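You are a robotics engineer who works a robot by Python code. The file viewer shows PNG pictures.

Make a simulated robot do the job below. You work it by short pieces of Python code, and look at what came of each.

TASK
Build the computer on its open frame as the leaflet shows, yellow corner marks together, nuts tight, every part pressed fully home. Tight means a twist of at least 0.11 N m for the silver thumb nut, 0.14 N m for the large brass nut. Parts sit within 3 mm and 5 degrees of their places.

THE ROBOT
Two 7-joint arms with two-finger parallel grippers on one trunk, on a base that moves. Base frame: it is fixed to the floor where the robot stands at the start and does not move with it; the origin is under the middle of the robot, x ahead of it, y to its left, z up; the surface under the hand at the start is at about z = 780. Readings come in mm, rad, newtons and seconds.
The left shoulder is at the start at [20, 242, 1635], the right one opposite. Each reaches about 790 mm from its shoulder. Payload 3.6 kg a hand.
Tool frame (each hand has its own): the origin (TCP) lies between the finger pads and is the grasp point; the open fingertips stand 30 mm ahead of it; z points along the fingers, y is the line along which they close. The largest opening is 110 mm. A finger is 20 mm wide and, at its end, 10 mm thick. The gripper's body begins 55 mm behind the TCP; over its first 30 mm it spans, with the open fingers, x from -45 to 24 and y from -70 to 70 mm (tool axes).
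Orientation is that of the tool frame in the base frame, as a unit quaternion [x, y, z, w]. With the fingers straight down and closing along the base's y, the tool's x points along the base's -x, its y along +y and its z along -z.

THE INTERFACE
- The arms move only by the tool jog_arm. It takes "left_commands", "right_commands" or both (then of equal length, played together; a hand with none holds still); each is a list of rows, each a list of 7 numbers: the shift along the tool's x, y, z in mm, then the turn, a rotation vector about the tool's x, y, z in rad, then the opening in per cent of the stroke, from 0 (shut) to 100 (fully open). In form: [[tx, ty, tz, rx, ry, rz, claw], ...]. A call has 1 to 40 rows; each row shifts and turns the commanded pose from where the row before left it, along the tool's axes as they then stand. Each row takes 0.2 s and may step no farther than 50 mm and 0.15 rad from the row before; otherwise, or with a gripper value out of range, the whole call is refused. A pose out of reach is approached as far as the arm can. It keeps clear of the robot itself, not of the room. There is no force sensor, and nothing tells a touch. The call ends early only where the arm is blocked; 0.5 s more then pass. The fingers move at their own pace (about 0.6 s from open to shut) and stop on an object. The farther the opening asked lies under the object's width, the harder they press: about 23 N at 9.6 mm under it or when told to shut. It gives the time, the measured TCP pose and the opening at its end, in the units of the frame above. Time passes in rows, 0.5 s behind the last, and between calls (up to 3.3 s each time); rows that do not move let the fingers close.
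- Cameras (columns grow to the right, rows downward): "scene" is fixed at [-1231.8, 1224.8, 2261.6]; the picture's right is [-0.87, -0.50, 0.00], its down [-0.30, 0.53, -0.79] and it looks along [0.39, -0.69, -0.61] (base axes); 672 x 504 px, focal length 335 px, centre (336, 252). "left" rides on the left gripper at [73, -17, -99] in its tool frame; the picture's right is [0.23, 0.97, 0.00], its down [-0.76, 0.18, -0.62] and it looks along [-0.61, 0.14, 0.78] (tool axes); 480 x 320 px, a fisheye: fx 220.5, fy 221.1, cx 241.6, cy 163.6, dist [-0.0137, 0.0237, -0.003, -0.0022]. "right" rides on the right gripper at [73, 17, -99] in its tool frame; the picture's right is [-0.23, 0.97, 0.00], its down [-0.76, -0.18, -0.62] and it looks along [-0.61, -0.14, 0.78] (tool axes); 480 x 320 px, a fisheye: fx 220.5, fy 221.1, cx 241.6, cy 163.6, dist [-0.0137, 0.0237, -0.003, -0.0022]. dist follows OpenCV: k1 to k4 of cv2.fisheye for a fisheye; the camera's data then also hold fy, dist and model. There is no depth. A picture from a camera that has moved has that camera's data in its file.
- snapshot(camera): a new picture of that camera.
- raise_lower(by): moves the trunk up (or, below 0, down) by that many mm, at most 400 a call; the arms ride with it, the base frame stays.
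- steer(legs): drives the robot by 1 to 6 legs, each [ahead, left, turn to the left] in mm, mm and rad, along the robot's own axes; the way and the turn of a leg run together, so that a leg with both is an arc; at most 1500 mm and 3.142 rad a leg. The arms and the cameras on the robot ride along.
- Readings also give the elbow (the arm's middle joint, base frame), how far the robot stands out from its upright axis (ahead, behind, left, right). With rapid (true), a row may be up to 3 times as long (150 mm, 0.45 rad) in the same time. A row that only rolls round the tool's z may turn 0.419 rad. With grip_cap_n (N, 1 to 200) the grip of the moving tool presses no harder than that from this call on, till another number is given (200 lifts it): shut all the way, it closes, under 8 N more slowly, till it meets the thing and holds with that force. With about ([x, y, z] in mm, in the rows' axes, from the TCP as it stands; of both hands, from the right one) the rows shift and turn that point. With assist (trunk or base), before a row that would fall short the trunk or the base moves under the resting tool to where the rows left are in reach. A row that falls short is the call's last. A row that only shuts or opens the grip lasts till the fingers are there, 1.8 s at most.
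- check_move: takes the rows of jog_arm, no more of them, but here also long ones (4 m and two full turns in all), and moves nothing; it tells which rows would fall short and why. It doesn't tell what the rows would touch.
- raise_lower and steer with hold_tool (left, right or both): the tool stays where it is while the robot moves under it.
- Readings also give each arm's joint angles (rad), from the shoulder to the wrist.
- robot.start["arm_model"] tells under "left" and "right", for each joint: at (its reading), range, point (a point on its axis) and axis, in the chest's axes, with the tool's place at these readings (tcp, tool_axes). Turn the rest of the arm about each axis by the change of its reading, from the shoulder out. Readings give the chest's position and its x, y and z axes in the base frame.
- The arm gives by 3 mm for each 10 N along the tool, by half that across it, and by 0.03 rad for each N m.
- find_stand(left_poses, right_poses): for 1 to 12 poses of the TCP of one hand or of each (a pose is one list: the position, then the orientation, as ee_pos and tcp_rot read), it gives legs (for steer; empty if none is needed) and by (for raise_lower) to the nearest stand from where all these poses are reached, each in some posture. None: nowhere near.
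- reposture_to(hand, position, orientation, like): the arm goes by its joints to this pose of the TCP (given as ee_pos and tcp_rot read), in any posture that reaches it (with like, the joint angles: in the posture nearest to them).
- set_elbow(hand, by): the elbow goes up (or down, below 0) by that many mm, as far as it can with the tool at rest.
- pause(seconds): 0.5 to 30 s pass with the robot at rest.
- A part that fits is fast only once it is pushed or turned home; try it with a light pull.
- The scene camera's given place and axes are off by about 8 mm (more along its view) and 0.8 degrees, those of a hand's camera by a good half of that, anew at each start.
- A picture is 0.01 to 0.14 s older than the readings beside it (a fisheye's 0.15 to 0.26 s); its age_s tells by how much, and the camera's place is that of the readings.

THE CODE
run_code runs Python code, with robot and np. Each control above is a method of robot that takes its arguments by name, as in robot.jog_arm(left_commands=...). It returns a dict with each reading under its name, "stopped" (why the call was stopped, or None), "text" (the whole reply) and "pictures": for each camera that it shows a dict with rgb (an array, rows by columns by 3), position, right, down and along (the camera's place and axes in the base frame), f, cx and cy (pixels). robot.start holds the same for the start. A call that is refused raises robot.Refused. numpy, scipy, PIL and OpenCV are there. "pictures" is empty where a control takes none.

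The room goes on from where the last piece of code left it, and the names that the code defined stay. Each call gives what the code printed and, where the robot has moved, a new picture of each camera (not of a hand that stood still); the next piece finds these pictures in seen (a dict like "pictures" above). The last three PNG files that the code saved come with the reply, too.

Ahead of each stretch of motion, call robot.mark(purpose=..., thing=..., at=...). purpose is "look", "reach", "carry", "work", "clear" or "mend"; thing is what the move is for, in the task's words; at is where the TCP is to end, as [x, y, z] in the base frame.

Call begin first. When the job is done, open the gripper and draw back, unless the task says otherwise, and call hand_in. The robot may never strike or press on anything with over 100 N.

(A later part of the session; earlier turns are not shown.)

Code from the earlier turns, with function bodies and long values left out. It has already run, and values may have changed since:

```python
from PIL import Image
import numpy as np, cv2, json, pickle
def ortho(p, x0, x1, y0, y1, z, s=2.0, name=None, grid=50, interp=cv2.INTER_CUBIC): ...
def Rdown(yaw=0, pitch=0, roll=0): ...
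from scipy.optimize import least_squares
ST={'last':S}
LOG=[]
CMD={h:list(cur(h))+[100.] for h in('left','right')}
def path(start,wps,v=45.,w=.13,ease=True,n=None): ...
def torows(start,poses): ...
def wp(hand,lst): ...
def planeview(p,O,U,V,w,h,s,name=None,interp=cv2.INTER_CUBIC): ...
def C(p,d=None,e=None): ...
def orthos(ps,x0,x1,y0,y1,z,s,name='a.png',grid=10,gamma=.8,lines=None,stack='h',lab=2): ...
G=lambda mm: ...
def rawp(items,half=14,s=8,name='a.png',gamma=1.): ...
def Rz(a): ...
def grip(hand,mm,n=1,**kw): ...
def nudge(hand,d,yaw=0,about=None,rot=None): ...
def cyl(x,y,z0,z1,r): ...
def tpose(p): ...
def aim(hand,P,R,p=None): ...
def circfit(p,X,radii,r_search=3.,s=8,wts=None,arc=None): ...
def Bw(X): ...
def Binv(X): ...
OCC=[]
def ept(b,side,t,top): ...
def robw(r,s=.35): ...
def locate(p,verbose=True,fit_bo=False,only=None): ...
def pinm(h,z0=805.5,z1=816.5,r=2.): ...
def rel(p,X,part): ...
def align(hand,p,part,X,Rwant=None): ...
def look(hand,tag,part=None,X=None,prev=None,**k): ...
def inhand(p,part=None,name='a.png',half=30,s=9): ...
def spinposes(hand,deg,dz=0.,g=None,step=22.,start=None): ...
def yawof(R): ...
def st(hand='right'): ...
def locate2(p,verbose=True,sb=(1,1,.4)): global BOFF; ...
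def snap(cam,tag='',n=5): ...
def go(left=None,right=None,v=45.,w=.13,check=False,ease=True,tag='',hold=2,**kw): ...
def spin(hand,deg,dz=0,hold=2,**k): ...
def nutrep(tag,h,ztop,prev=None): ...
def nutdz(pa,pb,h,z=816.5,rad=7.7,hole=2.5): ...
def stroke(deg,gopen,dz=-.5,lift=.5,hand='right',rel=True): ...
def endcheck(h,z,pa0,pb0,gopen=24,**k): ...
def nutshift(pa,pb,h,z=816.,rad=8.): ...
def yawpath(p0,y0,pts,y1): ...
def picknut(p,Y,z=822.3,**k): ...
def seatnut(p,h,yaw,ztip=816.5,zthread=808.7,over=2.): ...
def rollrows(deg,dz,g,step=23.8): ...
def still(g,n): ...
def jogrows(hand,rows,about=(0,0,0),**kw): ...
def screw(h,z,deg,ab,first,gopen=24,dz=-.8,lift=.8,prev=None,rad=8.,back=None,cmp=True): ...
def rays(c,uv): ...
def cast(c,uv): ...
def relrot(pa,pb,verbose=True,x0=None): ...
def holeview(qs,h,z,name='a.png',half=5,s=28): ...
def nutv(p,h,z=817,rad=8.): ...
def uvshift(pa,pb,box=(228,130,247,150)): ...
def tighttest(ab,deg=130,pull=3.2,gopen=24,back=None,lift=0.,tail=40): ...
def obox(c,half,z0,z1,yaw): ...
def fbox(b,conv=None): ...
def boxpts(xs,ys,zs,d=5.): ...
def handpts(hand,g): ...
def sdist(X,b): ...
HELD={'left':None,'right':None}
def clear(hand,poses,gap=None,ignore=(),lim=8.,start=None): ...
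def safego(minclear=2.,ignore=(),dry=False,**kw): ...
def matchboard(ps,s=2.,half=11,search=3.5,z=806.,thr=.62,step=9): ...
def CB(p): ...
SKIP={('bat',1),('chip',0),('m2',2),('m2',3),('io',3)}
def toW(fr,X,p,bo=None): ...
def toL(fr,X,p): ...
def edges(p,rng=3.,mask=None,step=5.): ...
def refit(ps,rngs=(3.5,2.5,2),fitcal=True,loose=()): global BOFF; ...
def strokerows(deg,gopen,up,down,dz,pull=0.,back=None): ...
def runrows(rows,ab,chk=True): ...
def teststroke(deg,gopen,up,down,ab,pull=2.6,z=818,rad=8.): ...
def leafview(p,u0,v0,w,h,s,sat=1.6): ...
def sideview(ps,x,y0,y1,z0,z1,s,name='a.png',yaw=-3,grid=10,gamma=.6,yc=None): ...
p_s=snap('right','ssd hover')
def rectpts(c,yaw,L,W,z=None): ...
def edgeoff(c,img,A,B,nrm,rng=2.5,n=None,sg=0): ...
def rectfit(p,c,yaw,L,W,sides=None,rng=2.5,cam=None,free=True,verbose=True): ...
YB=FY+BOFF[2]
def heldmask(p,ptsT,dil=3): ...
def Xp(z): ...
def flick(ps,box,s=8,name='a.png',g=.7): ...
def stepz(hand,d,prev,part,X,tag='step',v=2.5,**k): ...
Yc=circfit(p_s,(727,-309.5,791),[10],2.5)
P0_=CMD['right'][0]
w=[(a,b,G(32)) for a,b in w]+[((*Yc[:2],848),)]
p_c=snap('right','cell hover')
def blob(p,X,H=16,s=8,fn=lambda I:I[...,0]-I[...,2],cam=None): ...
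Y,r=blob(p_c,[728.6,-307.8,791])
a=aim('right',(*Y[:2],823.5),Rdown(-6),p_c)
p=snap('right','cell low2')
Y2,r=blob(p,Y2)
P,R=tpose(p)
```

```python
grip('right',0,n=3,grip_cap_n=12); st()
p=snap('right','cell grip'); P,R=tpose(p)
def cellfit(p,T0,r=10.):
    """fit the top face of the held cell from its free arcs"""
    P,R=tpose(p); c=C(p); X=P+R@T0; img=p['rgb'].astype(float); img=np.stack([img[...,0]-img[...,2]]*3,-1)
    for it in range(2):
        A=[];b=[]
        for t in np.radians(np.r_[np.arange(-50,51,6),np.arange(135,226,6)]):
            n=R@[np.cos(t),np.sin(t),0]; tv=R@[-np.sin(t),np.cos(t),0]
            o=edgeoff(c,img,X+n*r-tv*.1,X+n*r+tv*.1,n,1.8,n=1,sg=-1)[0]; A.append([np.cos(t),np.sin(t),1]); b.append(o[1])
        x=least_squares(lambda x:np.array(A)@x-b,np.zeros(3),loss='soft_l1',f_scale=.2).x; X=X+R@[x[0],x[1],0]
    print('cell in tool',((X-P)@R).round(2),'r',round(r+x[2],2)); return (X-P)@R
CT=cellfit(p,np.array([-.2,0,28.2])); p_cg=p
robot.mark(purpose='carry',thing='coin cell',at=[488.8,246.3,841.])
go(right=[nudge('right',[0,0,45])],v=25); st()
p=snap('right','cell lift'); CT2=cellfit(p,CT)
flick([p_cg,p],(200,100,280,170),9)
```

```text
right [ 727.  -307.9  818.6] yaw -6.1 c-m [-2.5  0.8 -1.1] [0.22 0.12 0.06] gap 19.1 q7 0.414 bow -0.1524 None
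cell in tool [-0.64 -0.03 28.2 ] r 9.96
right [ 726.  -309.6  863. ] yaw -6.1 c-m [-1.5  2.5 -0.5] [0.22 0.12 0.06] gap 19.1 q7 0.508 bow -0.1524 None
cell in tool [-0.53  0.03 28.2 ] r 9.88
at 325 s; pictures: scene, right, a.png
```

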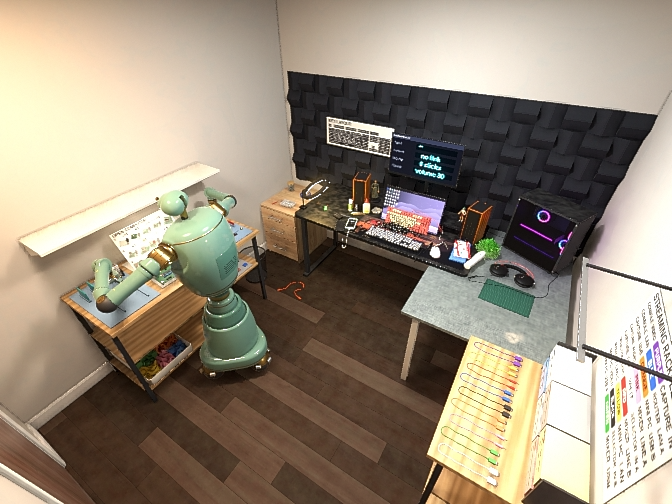

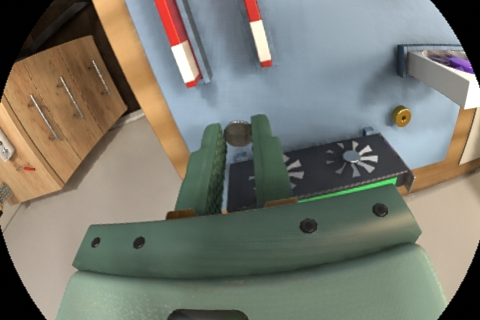

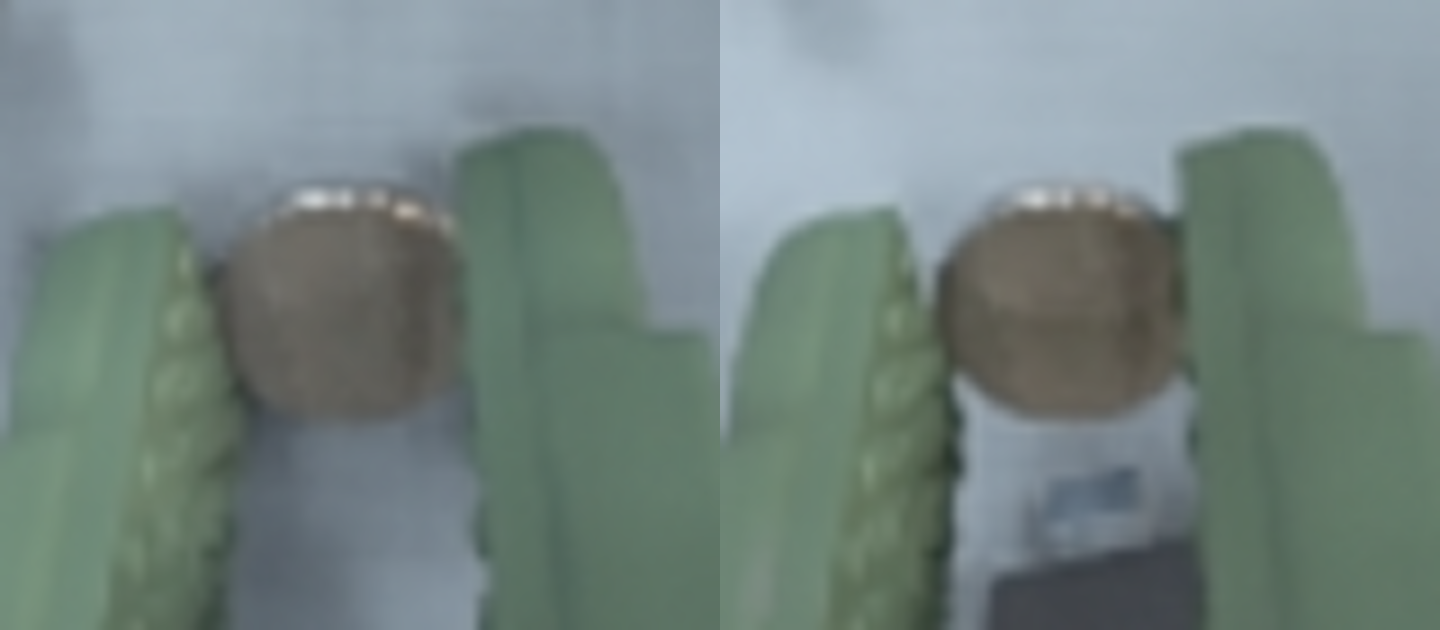

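```python
CB_=np.array([-.4,0,31.2]); HELD['right']=boxpts((-10.5,9.5),(-10,10),(28,31.2),4)
def Xc(z): return Bw(np.array([-79.2,-57.9,z]))
Rt=Rdown(YB); T=Xc(0)-Rt@CB_; T[2]=0; print(T)
w=[((690,-250,915),),((520,100,930),Rt),((*(T[:2]+[3,-12]),900),),((*(T[:2]+[-1.5,1.5]),875),),((*(T[:2]+[-1.5,1.5]),853),)]
safego(right=w); st()
SKIP.add('m2'); OCC.append(('B',[-44,-15,-33,72,806.9,820,132]))
p=snap('right','cell over'); p['mask']=heldmask(p,HELD['right']); locate(p); P,R=tpose(p); print(Binv(P+R@CB_),yawof(R)); cellfit(p,CT)
HOLD=[Bw(rectpts((-79.2,-57.9,811),0,26,26)),Bw(rectpts((-79.2,-57.9,811),0,21,21))]
rawp([[(p,Xc(811),HOLD),(p,Xc(811),[])]],half=36,s=10); p_co=p
```

```text
[488.631 246.655   0.   ]
right clearance <8: none of 18 rows
every row is in reach
right [490.  247.7 853.7] yaw -6.4 c-m [-2.9  0.5 -0.7] [-0.01 -0.11 -0.02] gap 19.1 q7 2.766 bow -0.1528 None
loc 138 n 266 med 0.09 e [ 0.12 -0.96  0.13] [ 0.02  0.05 -0.11] sd [0.11 0.16 0.09]
[-77.444 -57.447 823.281] -6.514829442285049
cell in tool [ 1.4   0.71 28.2 ] r 9.86
at 329 s; pictures: scene, right, a.png
```

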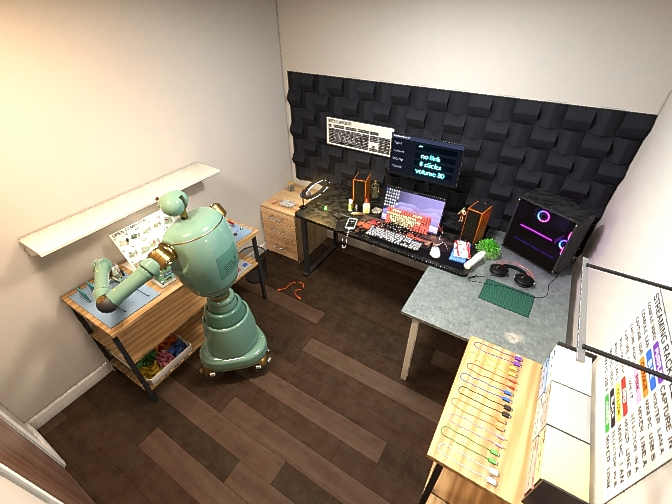

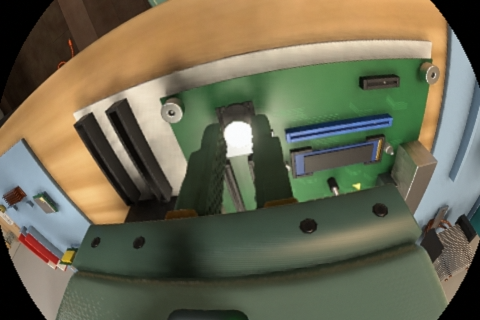

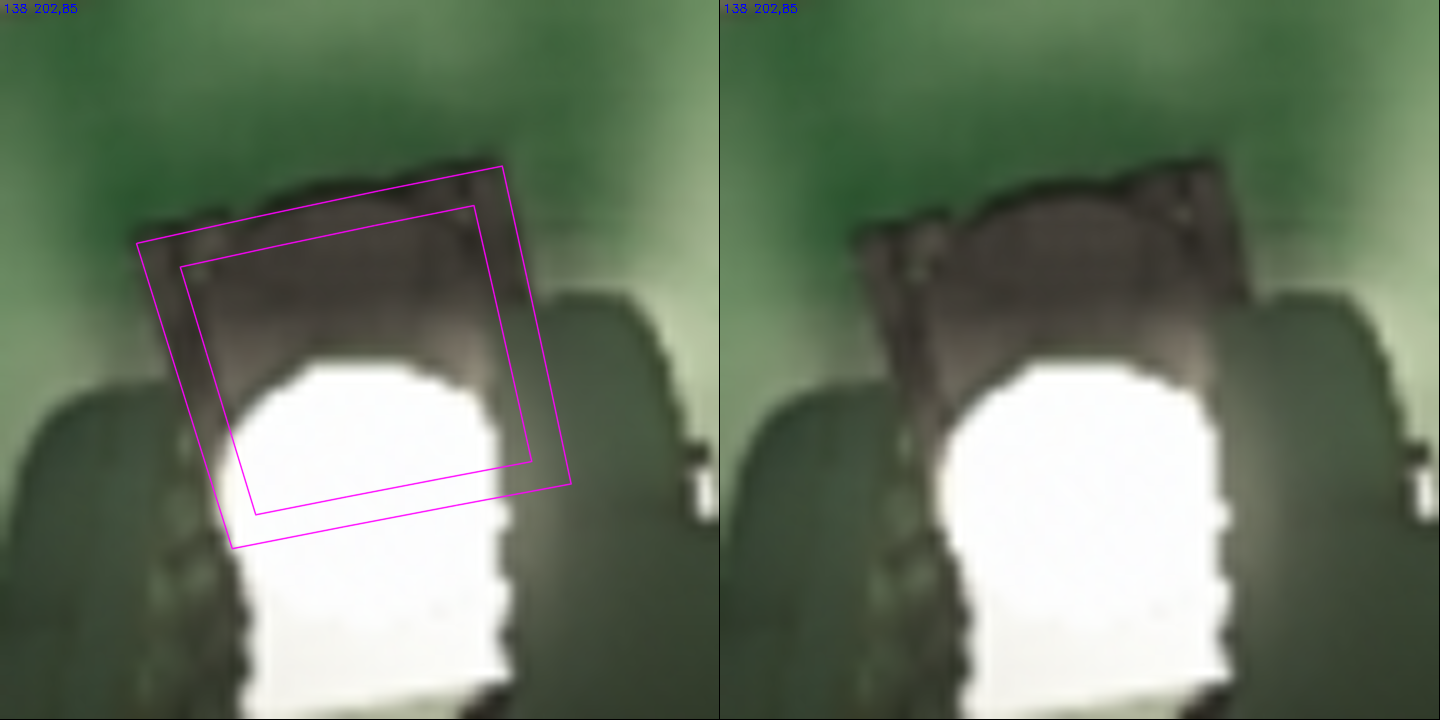

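```python
def toward(p,part,Xb,gain=.7,hand='right'):
    P,R=tpose(p); d=Bw(np.array(Xb,float))-(P+R@part); d[:2]*=gain; return d
d=toward(p_co,CB_,(-79.2,-57.9,812.6))
p=stepz('right',d,p_co,CB_,None,v=5)
rawp([[(p,Xc(811),HOLD),(p,Xc(811),[])]],half=36,s=10); p_cl=p
```

```text
139 part [-79.05 -57.71 812.35] cmd-true [-3.   1.2 -1.2] read z 844.0 bow -0.1528 gap 19.1
at 331 s; pictures: scene, right, a.png
```

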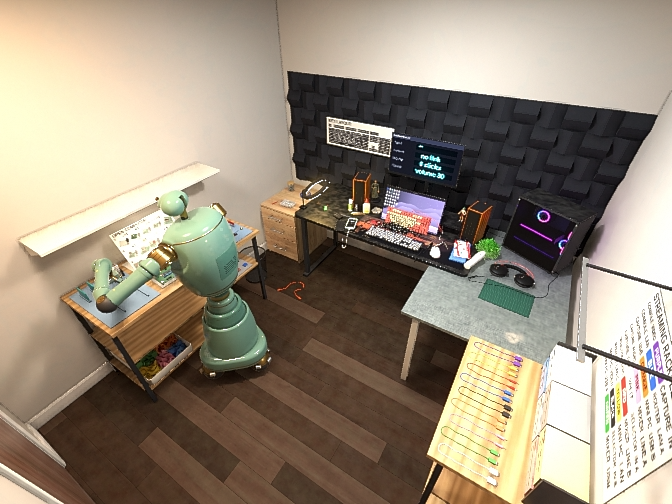

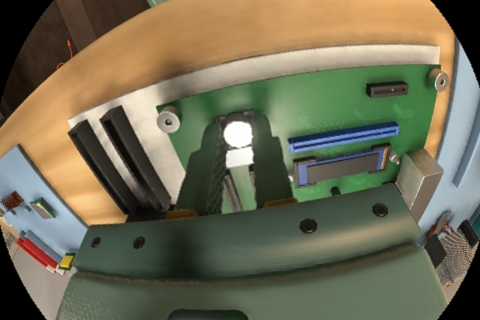

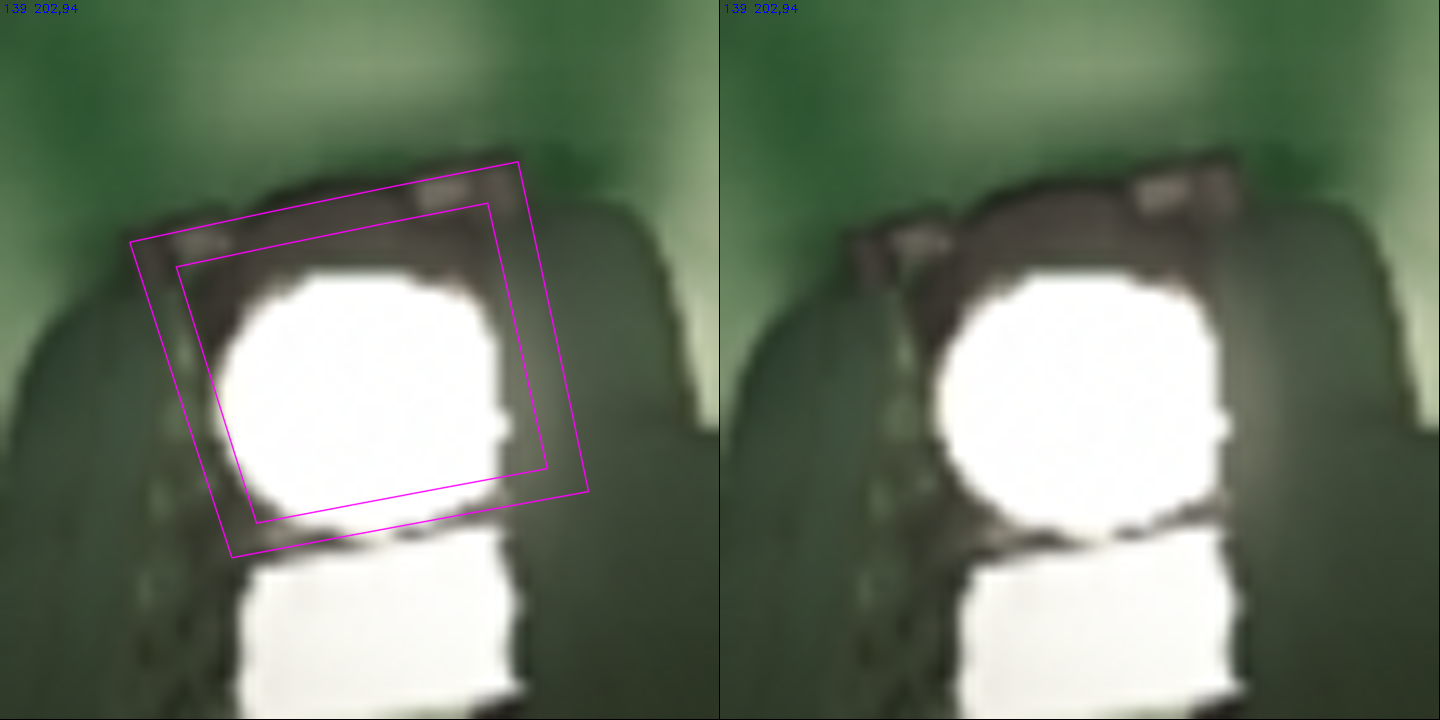

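```python
p=stepz('right',[0,0,-4],p_cl,CB_,None,v=2)
flick([p_cl,p],(200,100,280,170),9); p_ci=p
```

```text
140 part [-79.01 -57.82 809.95] cmd-true [-3.   1.3 -2.8] read z 841.9 bow -0.1526 gap 19.1
at 332 s; pictures: scene, right, a.png
```

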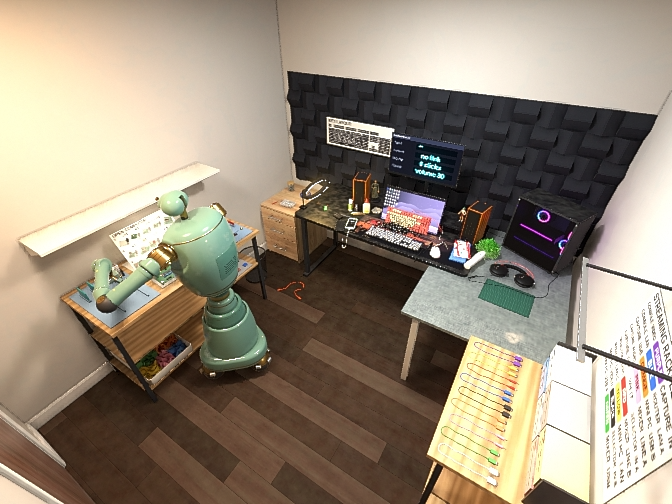

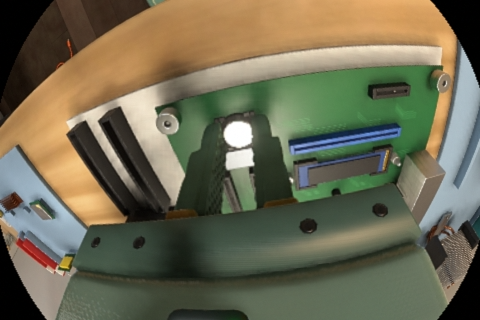

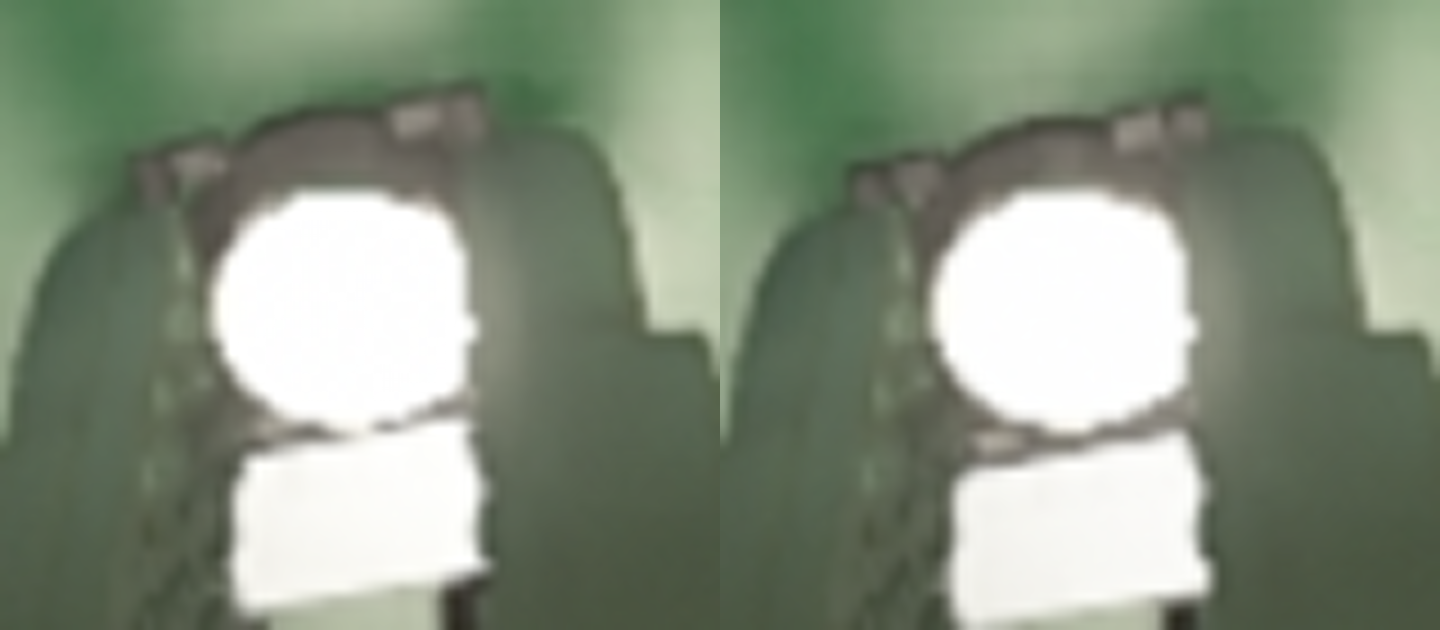

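```python
grip('right',25,n=2,grip_cap_n=200); HELD['right']=None
p=stepz('right',[0,0,8],p_ci,CB_,None,v=5); p_cd=p
flick([p_ci,p],(200,95,280,170),9)
orthos([CB(p),CB(p_ci)],-102,-52,-82,-34,811.6,12,name='b.png',grid=5,gamma=.6)
```

```text
141 part [-80.34 -57.7  816.17] cmd-true [-1.6  1.  -1. ] read z 847.6 bow -0.1528 gap 24.9
at 334 s; pictures: scene, right, a.png, b.png
```

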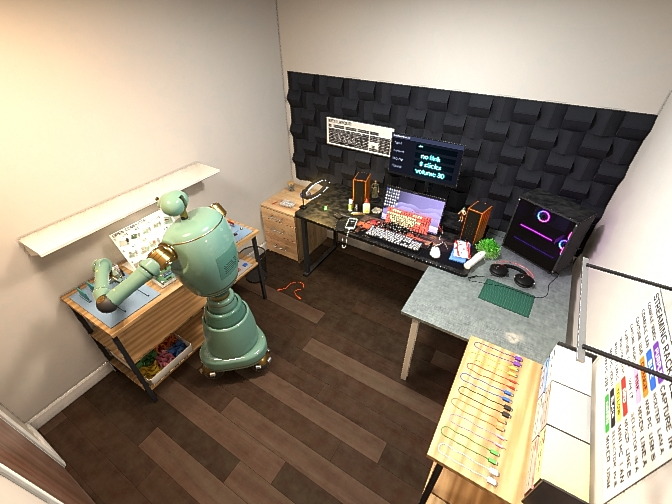

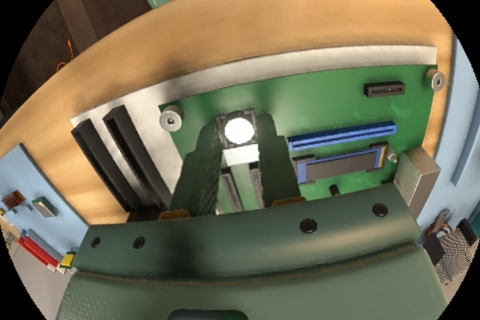

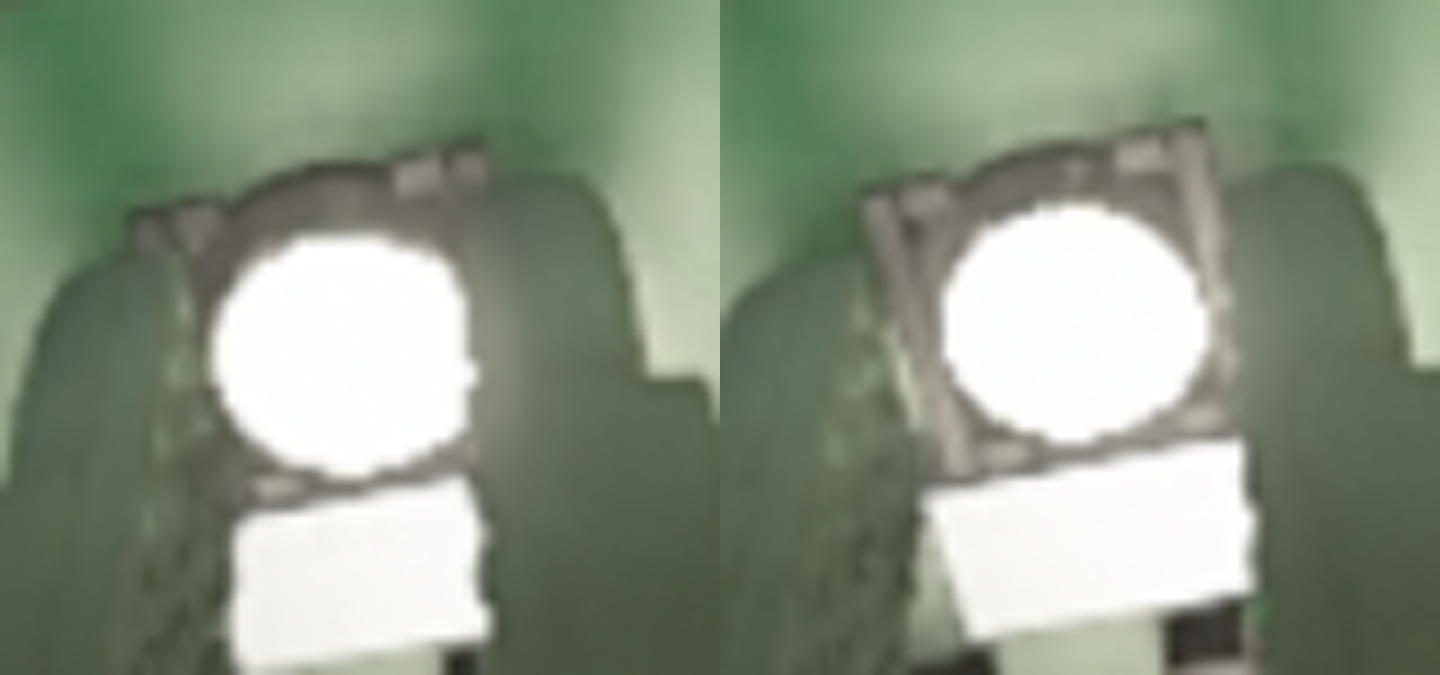

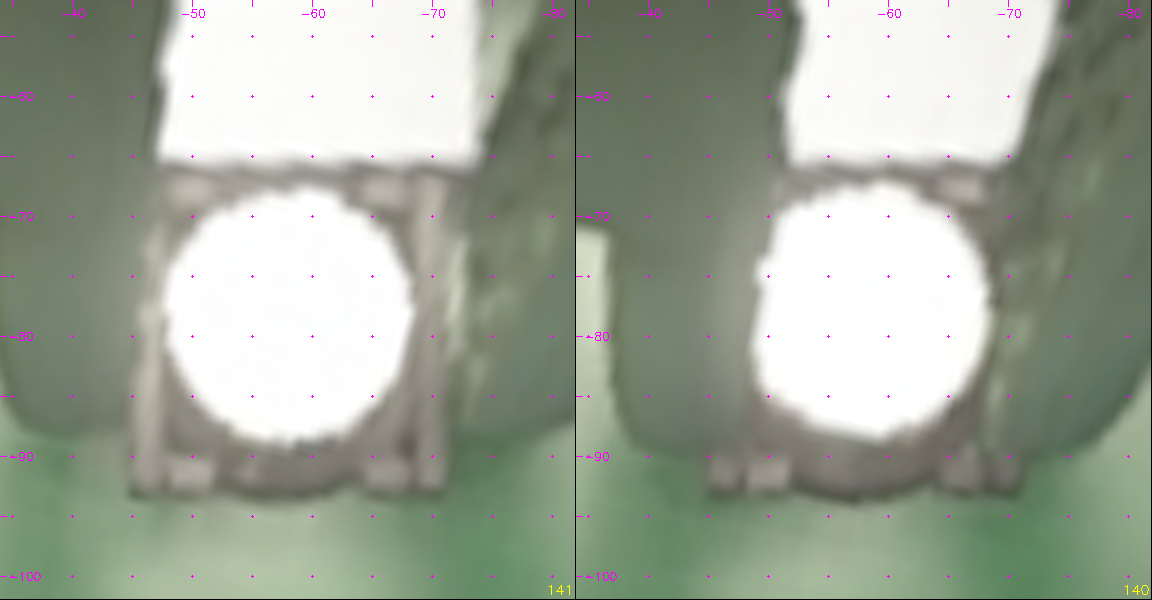

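```python
TIP=np.array([0,0,30.3])
robot.mark(purpose='work',thing='coin cell',at=[488.8,246.5,842.])
P,R,g=CMD['right']; go(right=[(P+[.8,0,-1],R,0)],hold=1)
p=stepz('right',[0,0,-4],p_cd,TIP,None,v=2.5)
p=stepz('right',[0,0,-2.5],p,TIP,None,v=2.5)
p=stepz('right',[0,0,-5],p,TIP,None,v=2.5); p_cp=p
```

```text
142 part [-78.93 -58.45 813.66] cmd-true [-2.6  2.  -2.6] read z 843.8 bow -0.1528 gap 0.2
143 part [-79.14 -58.69 812.12] cmd-true [-2.3  2.2 -3.6] read z 842.4 bow -0.1522 gap 0.2
144 part [-79.15 -58.67 811.97] cmd-true [-2.2  2.3 -8.4] read z 842.2 bow -0.1512 gap 0.2
at 336 s; pictures: scene, right
```

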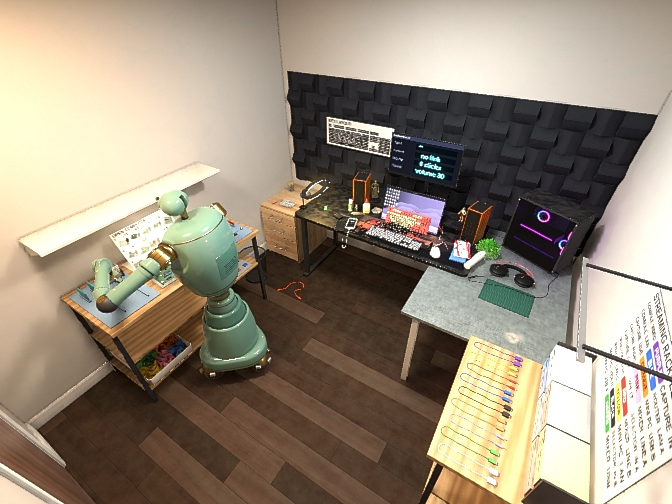

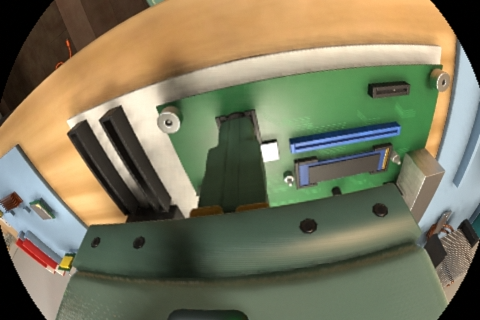

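```python
robot.mark(purpose='clear',thing='coin cell',at=[488.8,246.5,870.])
P,R,g=CMD['right']; go(right=[(P+[0,0,14],),(P+[0,0,36],R,G(40))],v=16,ease=False)
p=look('right','cell done',prev=p_cp); 
orthos([CB(p),CB(p_cd)],-102,-52,-82,-34,812.1,10,name='b.png',grid=5,gamma=.6)
P0_=CMD['right'][0]
w=yawpath(P0_,YB,[(490,200,905),(500,-60,900),(512,-90,880)],87.)
w=[(a,b,G(56)) for a,b in w]+[((512,-90,858),)]
robot.mark(purpose='reach',thing='CPU',at=[512.,-90.,826.])
safego(right=w); st()
p_u=snap('right','cpu hover')
orthos([p_u],470,560,-135,-45,800,9,name='a.png',grid=10)
```

```text
loc 145 n 304 med 0.1 e [-0.33  0.18 -1.07] [ 0.06  0.06 -0.07] sd [0.14 0.13 0.1 ]
right clearance <8: none of 17 rows
right hand would fall short: row 7, 8, 9, 10, 11, 12, 13, 14, 15, 16 (row 7: joint 4 at its end (1 is at the shoulder); short by 9.0 mm and 0.035 rad; another posture of the arm reaches the last pose; with assist the robot looks for a place from which the rows are in reach)
NOT RUN
right [488.4 246.  871.2] yaw -6.4 c-m [-1.7  2.  -1.4] [-0.01 -0.11 -0.02] gap 39.6 q7 2.812 bow -0.1525 None
at 337 s; pictures: scene, right, b.png, a.png
```

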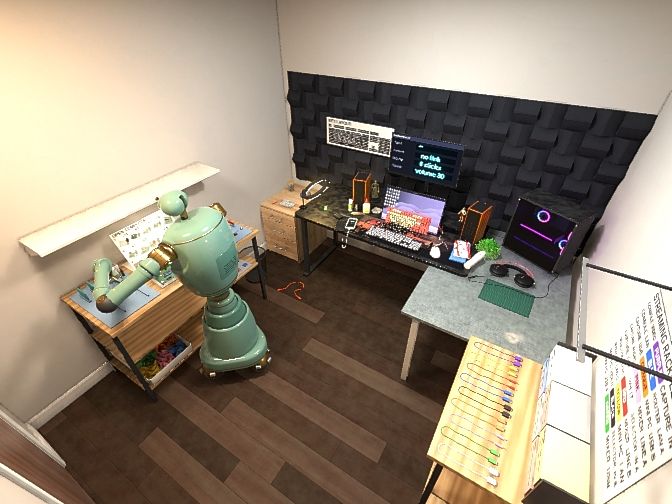

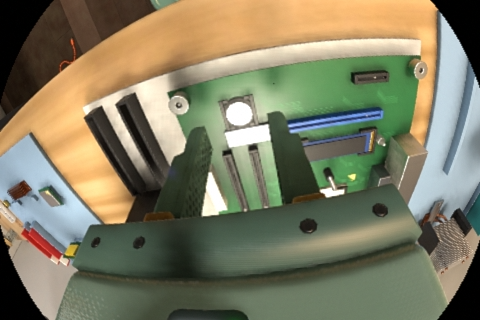

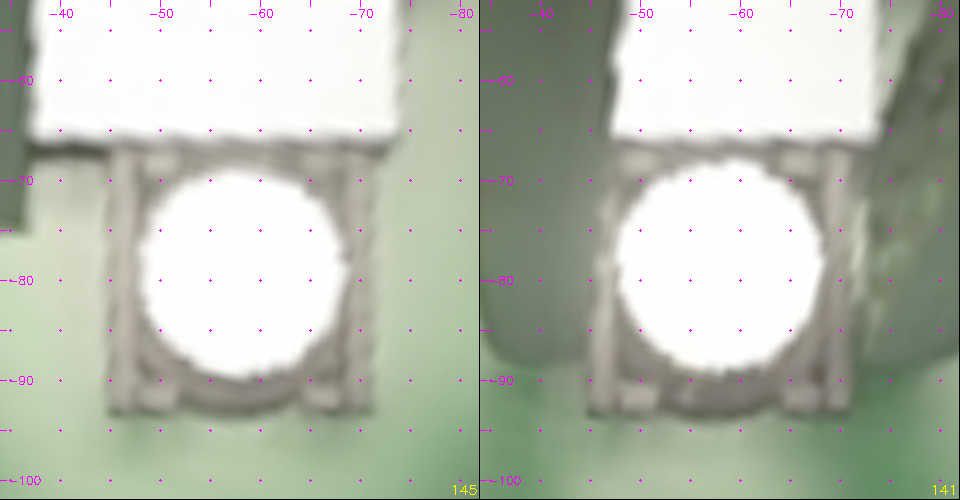

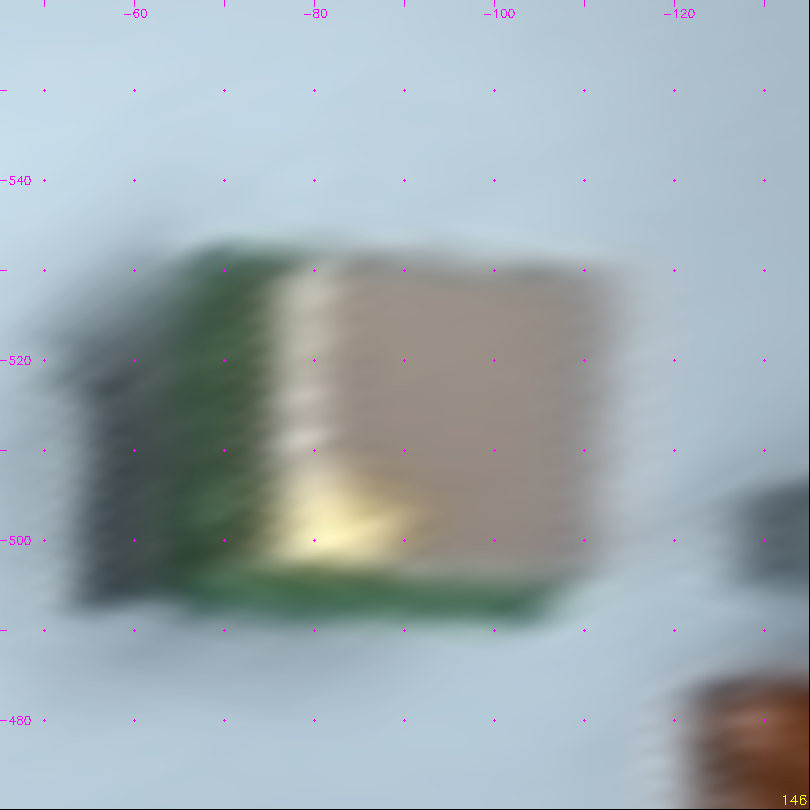

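```python
def trypath(w,hand='right',**k):
    clear(hand,path(CMD[hand],wp(hand,w)),**k); r=robot.check_move(**{hand+'_commands':torows(CMD[hand],path(CMD[hand],wp(hand,w)))[:40]}); print(r['text'][:330])
for via in ([(505,215,915),(560,110,935),(560,-20,920),(525,-85,870)],[(505,215,915),(545,110,932),(545,-20,900),(520,-85,868)]):
    w=yawpath(P0_,YB,via,87.); w=[(a,b,G(56)) for a,b in w]+[((512,-90,855),),((512,-90,826),)]
    trypath(w)
print(ST['last']['right_joint angles'],[j['range'] for j in robot.start['arm_model']['right']['joints']] if 'joints' in robot.start['arm_model']['right'] else robot.start['arm_model']['right'].keys())
```

```text
right clearance <8: {('finger', 'psu'): (2.8, 4)} of 17 rows
every row is in reach
right clearance <8: {('finger', 'psu'): (3.4, 5)} of 17 rows
every row is in reach
[1.126, 0.405, -1.456, 2.222, 1.848, -2.238, 2.812] dict_keys(['at', 'range', 'point', 'axis', 'slides', 'tcp', 'tool_axes'])
at 337 s; pictures: scene
```

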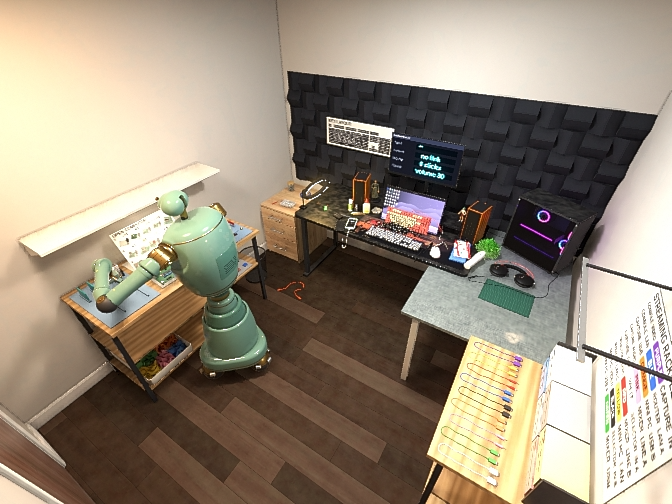

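```python
print(robot.start['arm_model']['right']['range'])
via=[(510,225,925),(565,140,942),(570,10,935),(525,-85,870)]
w=yawpath(P0_,YB,via,87.); w=[(a,b,G(56)) for a,b in w]+[((512,-88,856),)]
if safego(right=w,minclear=7.9):
    st(); p_u=snap('right','cpu hover')
    orthos([p_u],470,560,-135,-45,800,9,name='a.png',grid=10)
```

```text
[[-1.15192, 2.96706], [-0.40143, 2.56563], [-2.56563, 2.56563], [0.03491, 2.51327], [-2.86234, 2.86234], [-2.86234, 2.86234], [-3.00197, 3.00197]]
right clearance <8: none of 16 rows
every row is in reach
right [511.9 -90.7 857. ] yaw 86.9 c-m [ 0.1  2.7 -1. ] [ 0.16 -0.    0.08] gap 55.6 q7 -0.15 bow -0.1533 None
at 341 s; pictures: scene, right, a.png
```

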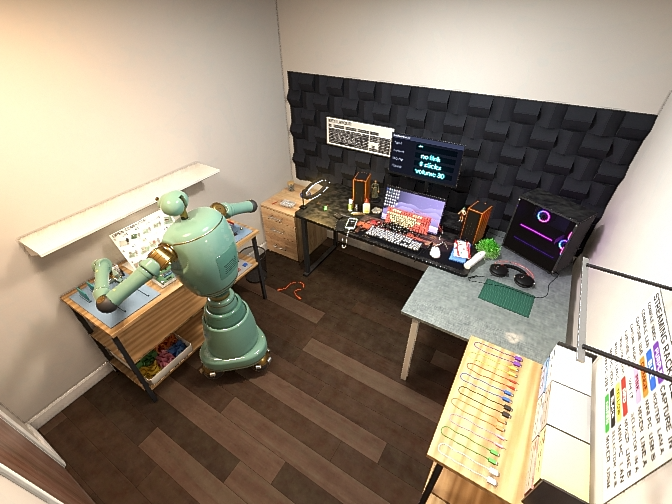

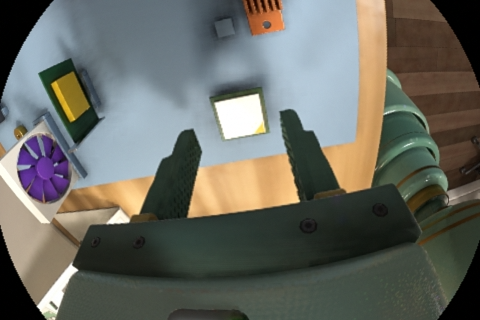

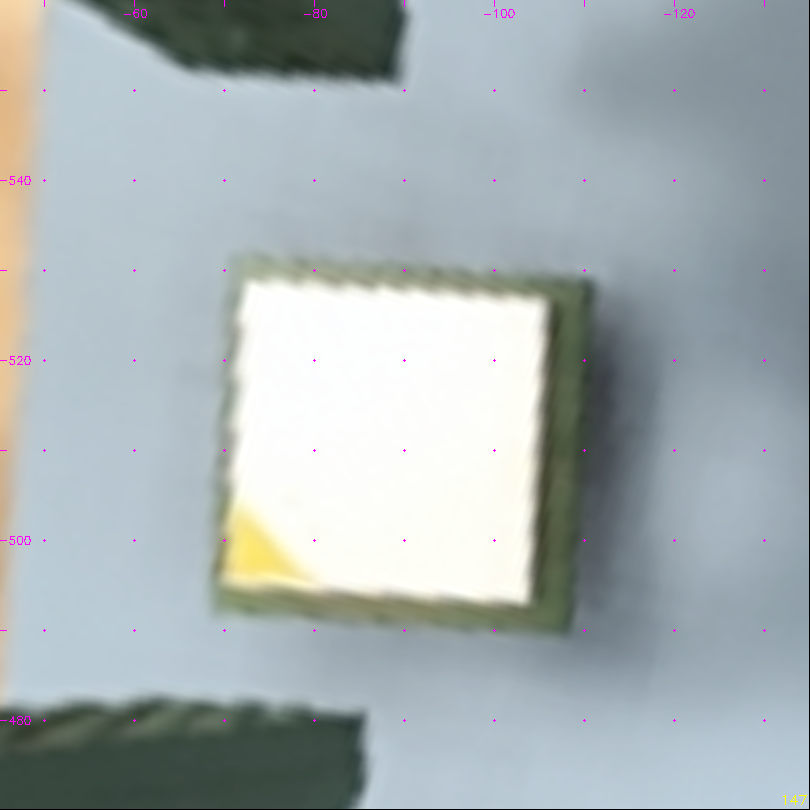

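```python
ids=[132,131,85,87,97,76]
ims=[orthos([CB(LOG[i])],14,80,-20,48,809,7,name=None,grid=5,gamma=.7) for i in ids]
Image.fromarray(np.vstack([np.hstack(ims[:3]),np.hstack(ims[3:])])).save('a.png')
print([Binv(C(LOG[i])['position']).round() for i in ids])
def sidev(p,O,U,w,h,s,g=.6):
    I=planeview(C(p),O,U,(0,0,-1),w,h,s); I=np.ascontiguousarray((255*(I/255.)**g).astype(np.uint8))
    for z in np.arange(np.ceil((O[2]-h)/5)*5,O[2],5):
        r=int((O[2]-z)*s); cv2.line(I,(0,r),(25,r),(255,0,255),1); cv2.putText(I,f'{z:.0f}',(27,r+4),0,.38,(255,0,255),1)
        for k in range(0,int(w),5): cv2.drawMarker(I,(int(k*s),r),(255,0,255),0,3,1)
    cv2.putText(I,str(p['id']),(I.shape[1]-30,I.shape[0]-6),0,.45,(255,255,0),1); I[:,-1]=0; return I
U=Rz(-3.5)@np.array([1.,0,0]); V=Rz(-3.5)@np.array([0,1.,0]); cc=np.array([510.7,-89.8,0])
Image.fromarray(np.hstack([sidev(LOG[146],cc+20*V-30*U+[0,0,815],U,60,32,9),sidev(LOG[81],cc+20*V-30*U+[0,0,815],U,60,32,9),sidev(LOG[28],cc+20*V-30*U+[0,0,815],U,60,32,9),sidev(p_u,cc-20*V-30*U+[0,0,815],U,60,32,9)])).save('b.png')
print([C(LOG[i])['position'].round() for i in (146,81,28,147)])
```

```text
[array([-47., -42., 975.]), array([-48., -43., 934.]), array([152., -46., 965.]), array([106., -27., 940.]), array([ 74., 169., 942.]), array([-128.,   31.,  936.])]
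[array([419., 273., 969.]), array([500.,  17., 972.]), array([ 548., -210.,  980.]), array([ 489., -162.,  954.])]
at 341 s; pictures: a.png
```

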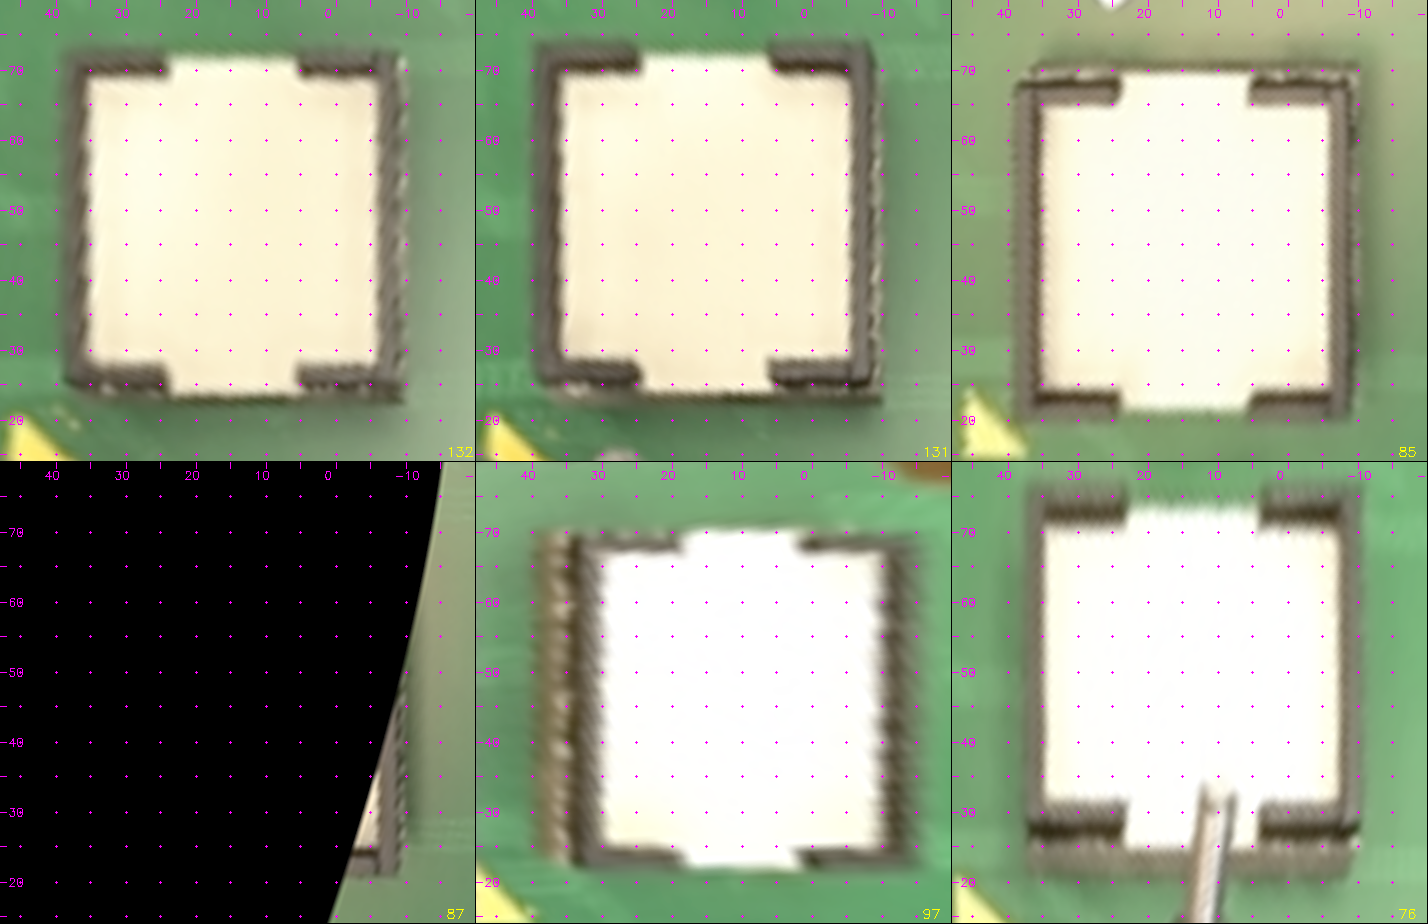

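```python
ims=[sidev(LOG[146],cc+20*V-30*U+[0,0,815],U,60,32,12),sidev(LOG[81],cc+20*V-30*U+[0,0,815],U,60,32,12),sidev(LOG[28],cc-20*V-30*U+[0,0,815],U,60,32,12),sidev(p_u,cc-20*V-30*U+[0,0,815],U,60,32,12)]
Image.fromarray(np.vstack([np.hstack(ims[:2]),np.hstack(ims[2:])])).save('b.png')
rawp([[(LOG[i],cc+[0,0,800],[]) for i in (146,139,147)]],half=34,s=8,name='c.png',gamma=.7)
```

```text
at 341 s; pictures: b.png, c.png
```

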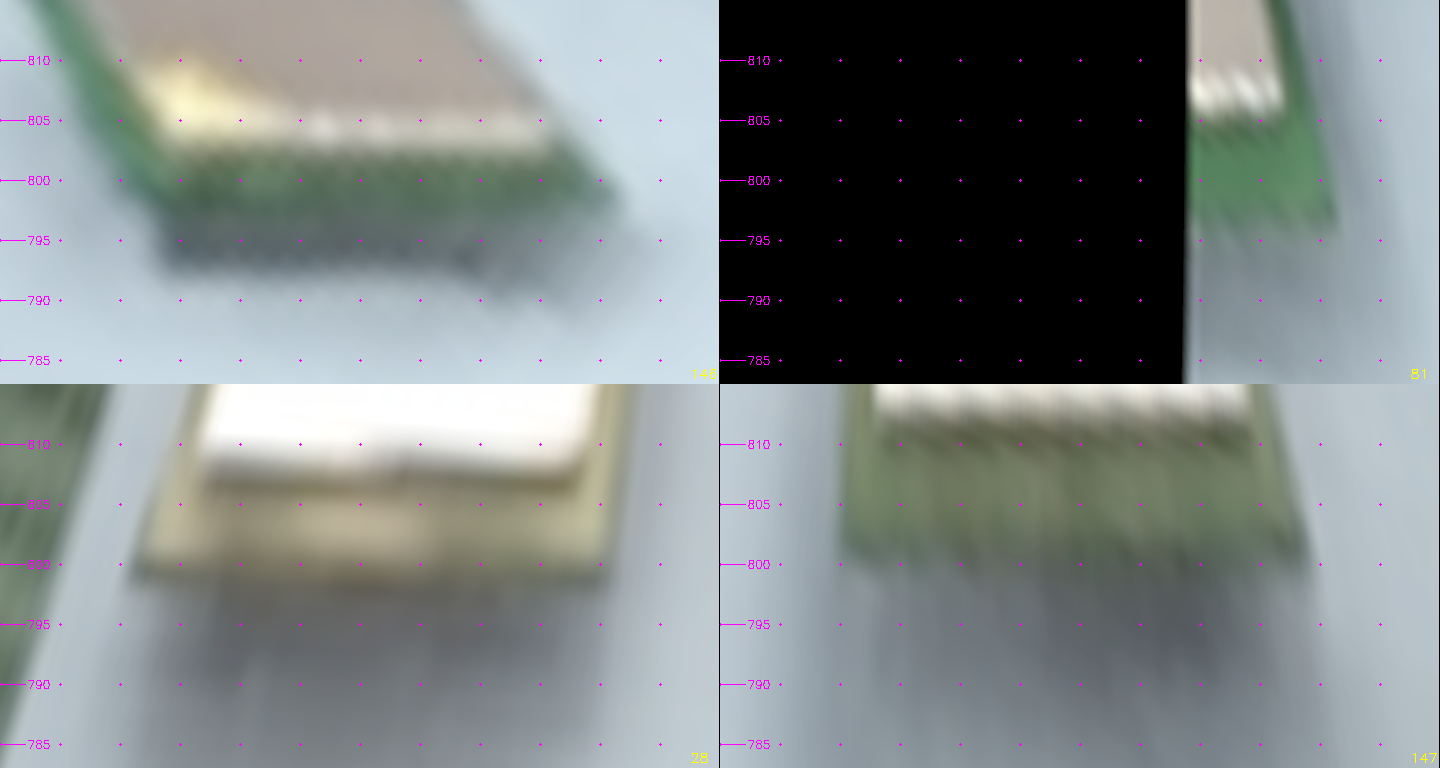

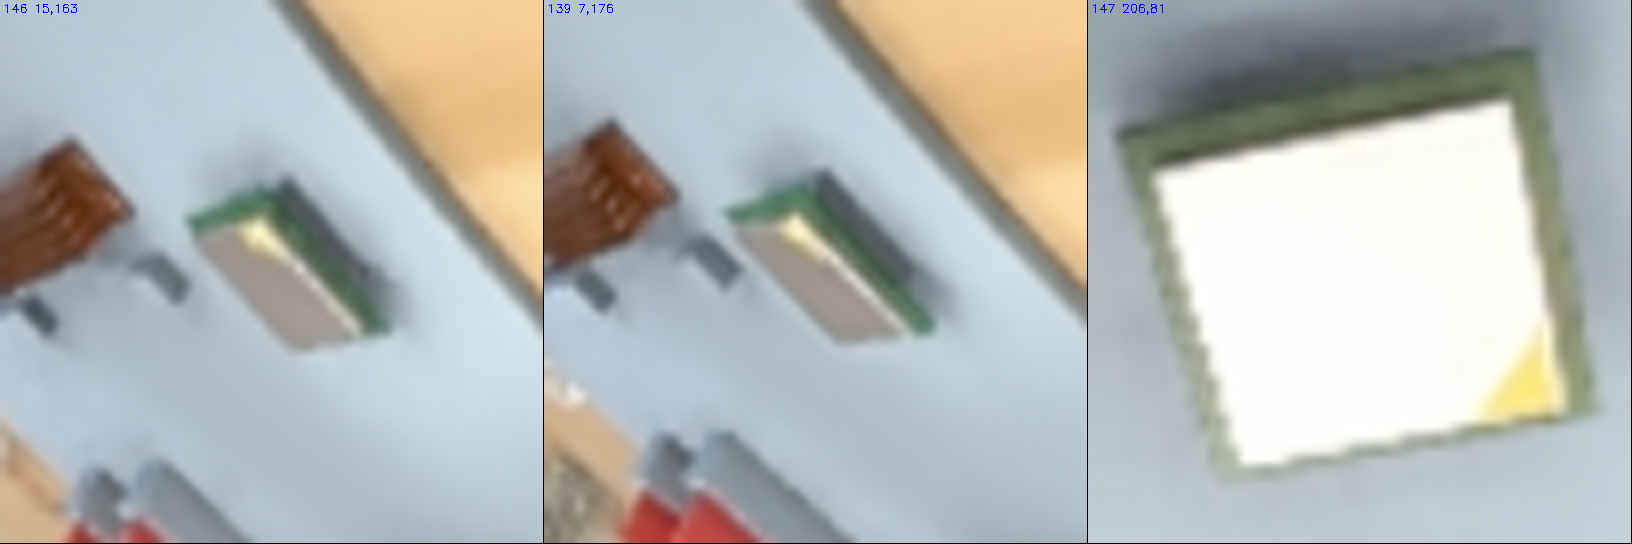

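```python
c,yw,L_,W_=rectfit(p_u,(511,-88.5,803.6),86.5,34,34); print(rectfit(p_u,(510.7,-89.5,799.5),86.5,40,40,rng=1.8))
a=aim('right',(*c[:2],836),Rdown(yw),p_u)
go(right=[(a[0]+[0,0,8],a[1],G(46)),(a[0],)],v=12); st()
p=snap('right','cpu low'); c2,yw2,L_,W_=rectfit(p,c,yw,34,34); P,R=tpose(p); print(P,(c2-P)@R,yw2-yawof(R)); cg=rectfit(p,(*c2[:2],799.5),yw2,40,40,rng=1.8)
rawp([[(p,c2,[rectpts(c2,yw2,L_,W_),rectpts(*cg)]),(p,c2,[])]],half=45,s=9); p_ul=p
```

```text
rect 147 [510.37 -89.65 803.6 ] yaw 86.51 L 32.99 W 33.19 med 0.09 n 47
rect 147 [509.17 -89.95 799.5 ] yaw 86.62 L 38.58 W 37.47 med 0.12 n 56
(array([509.17 , -89.948, 799.5  ]), np.float64(86.61811485378148), np.float64(38.57530815120252), np.float64(37.4700356923973))
right [512.7 -89.5 836.6] yaw 86.5 c-m [-1.8  2.2 -1.4] [ 0.09 -0.18  0.07] gap 45.8 q7 -0.173 bow -0.1516 None
rect 148 [511.68 -90.7  803.6 ] yaw 86.64 L 32.88 W 33.07 med 0.08 n 46
[512.53  -88.981 836.463] [ 1.773  0.655 32.865] 0.16040255238490886
rect 148 [510.61 -90.83 799.5 ] yaw 86.93 L 38.77 W 37.50 med 0.2 n 56
at 343 s; pictures: scene, right, a.png
```

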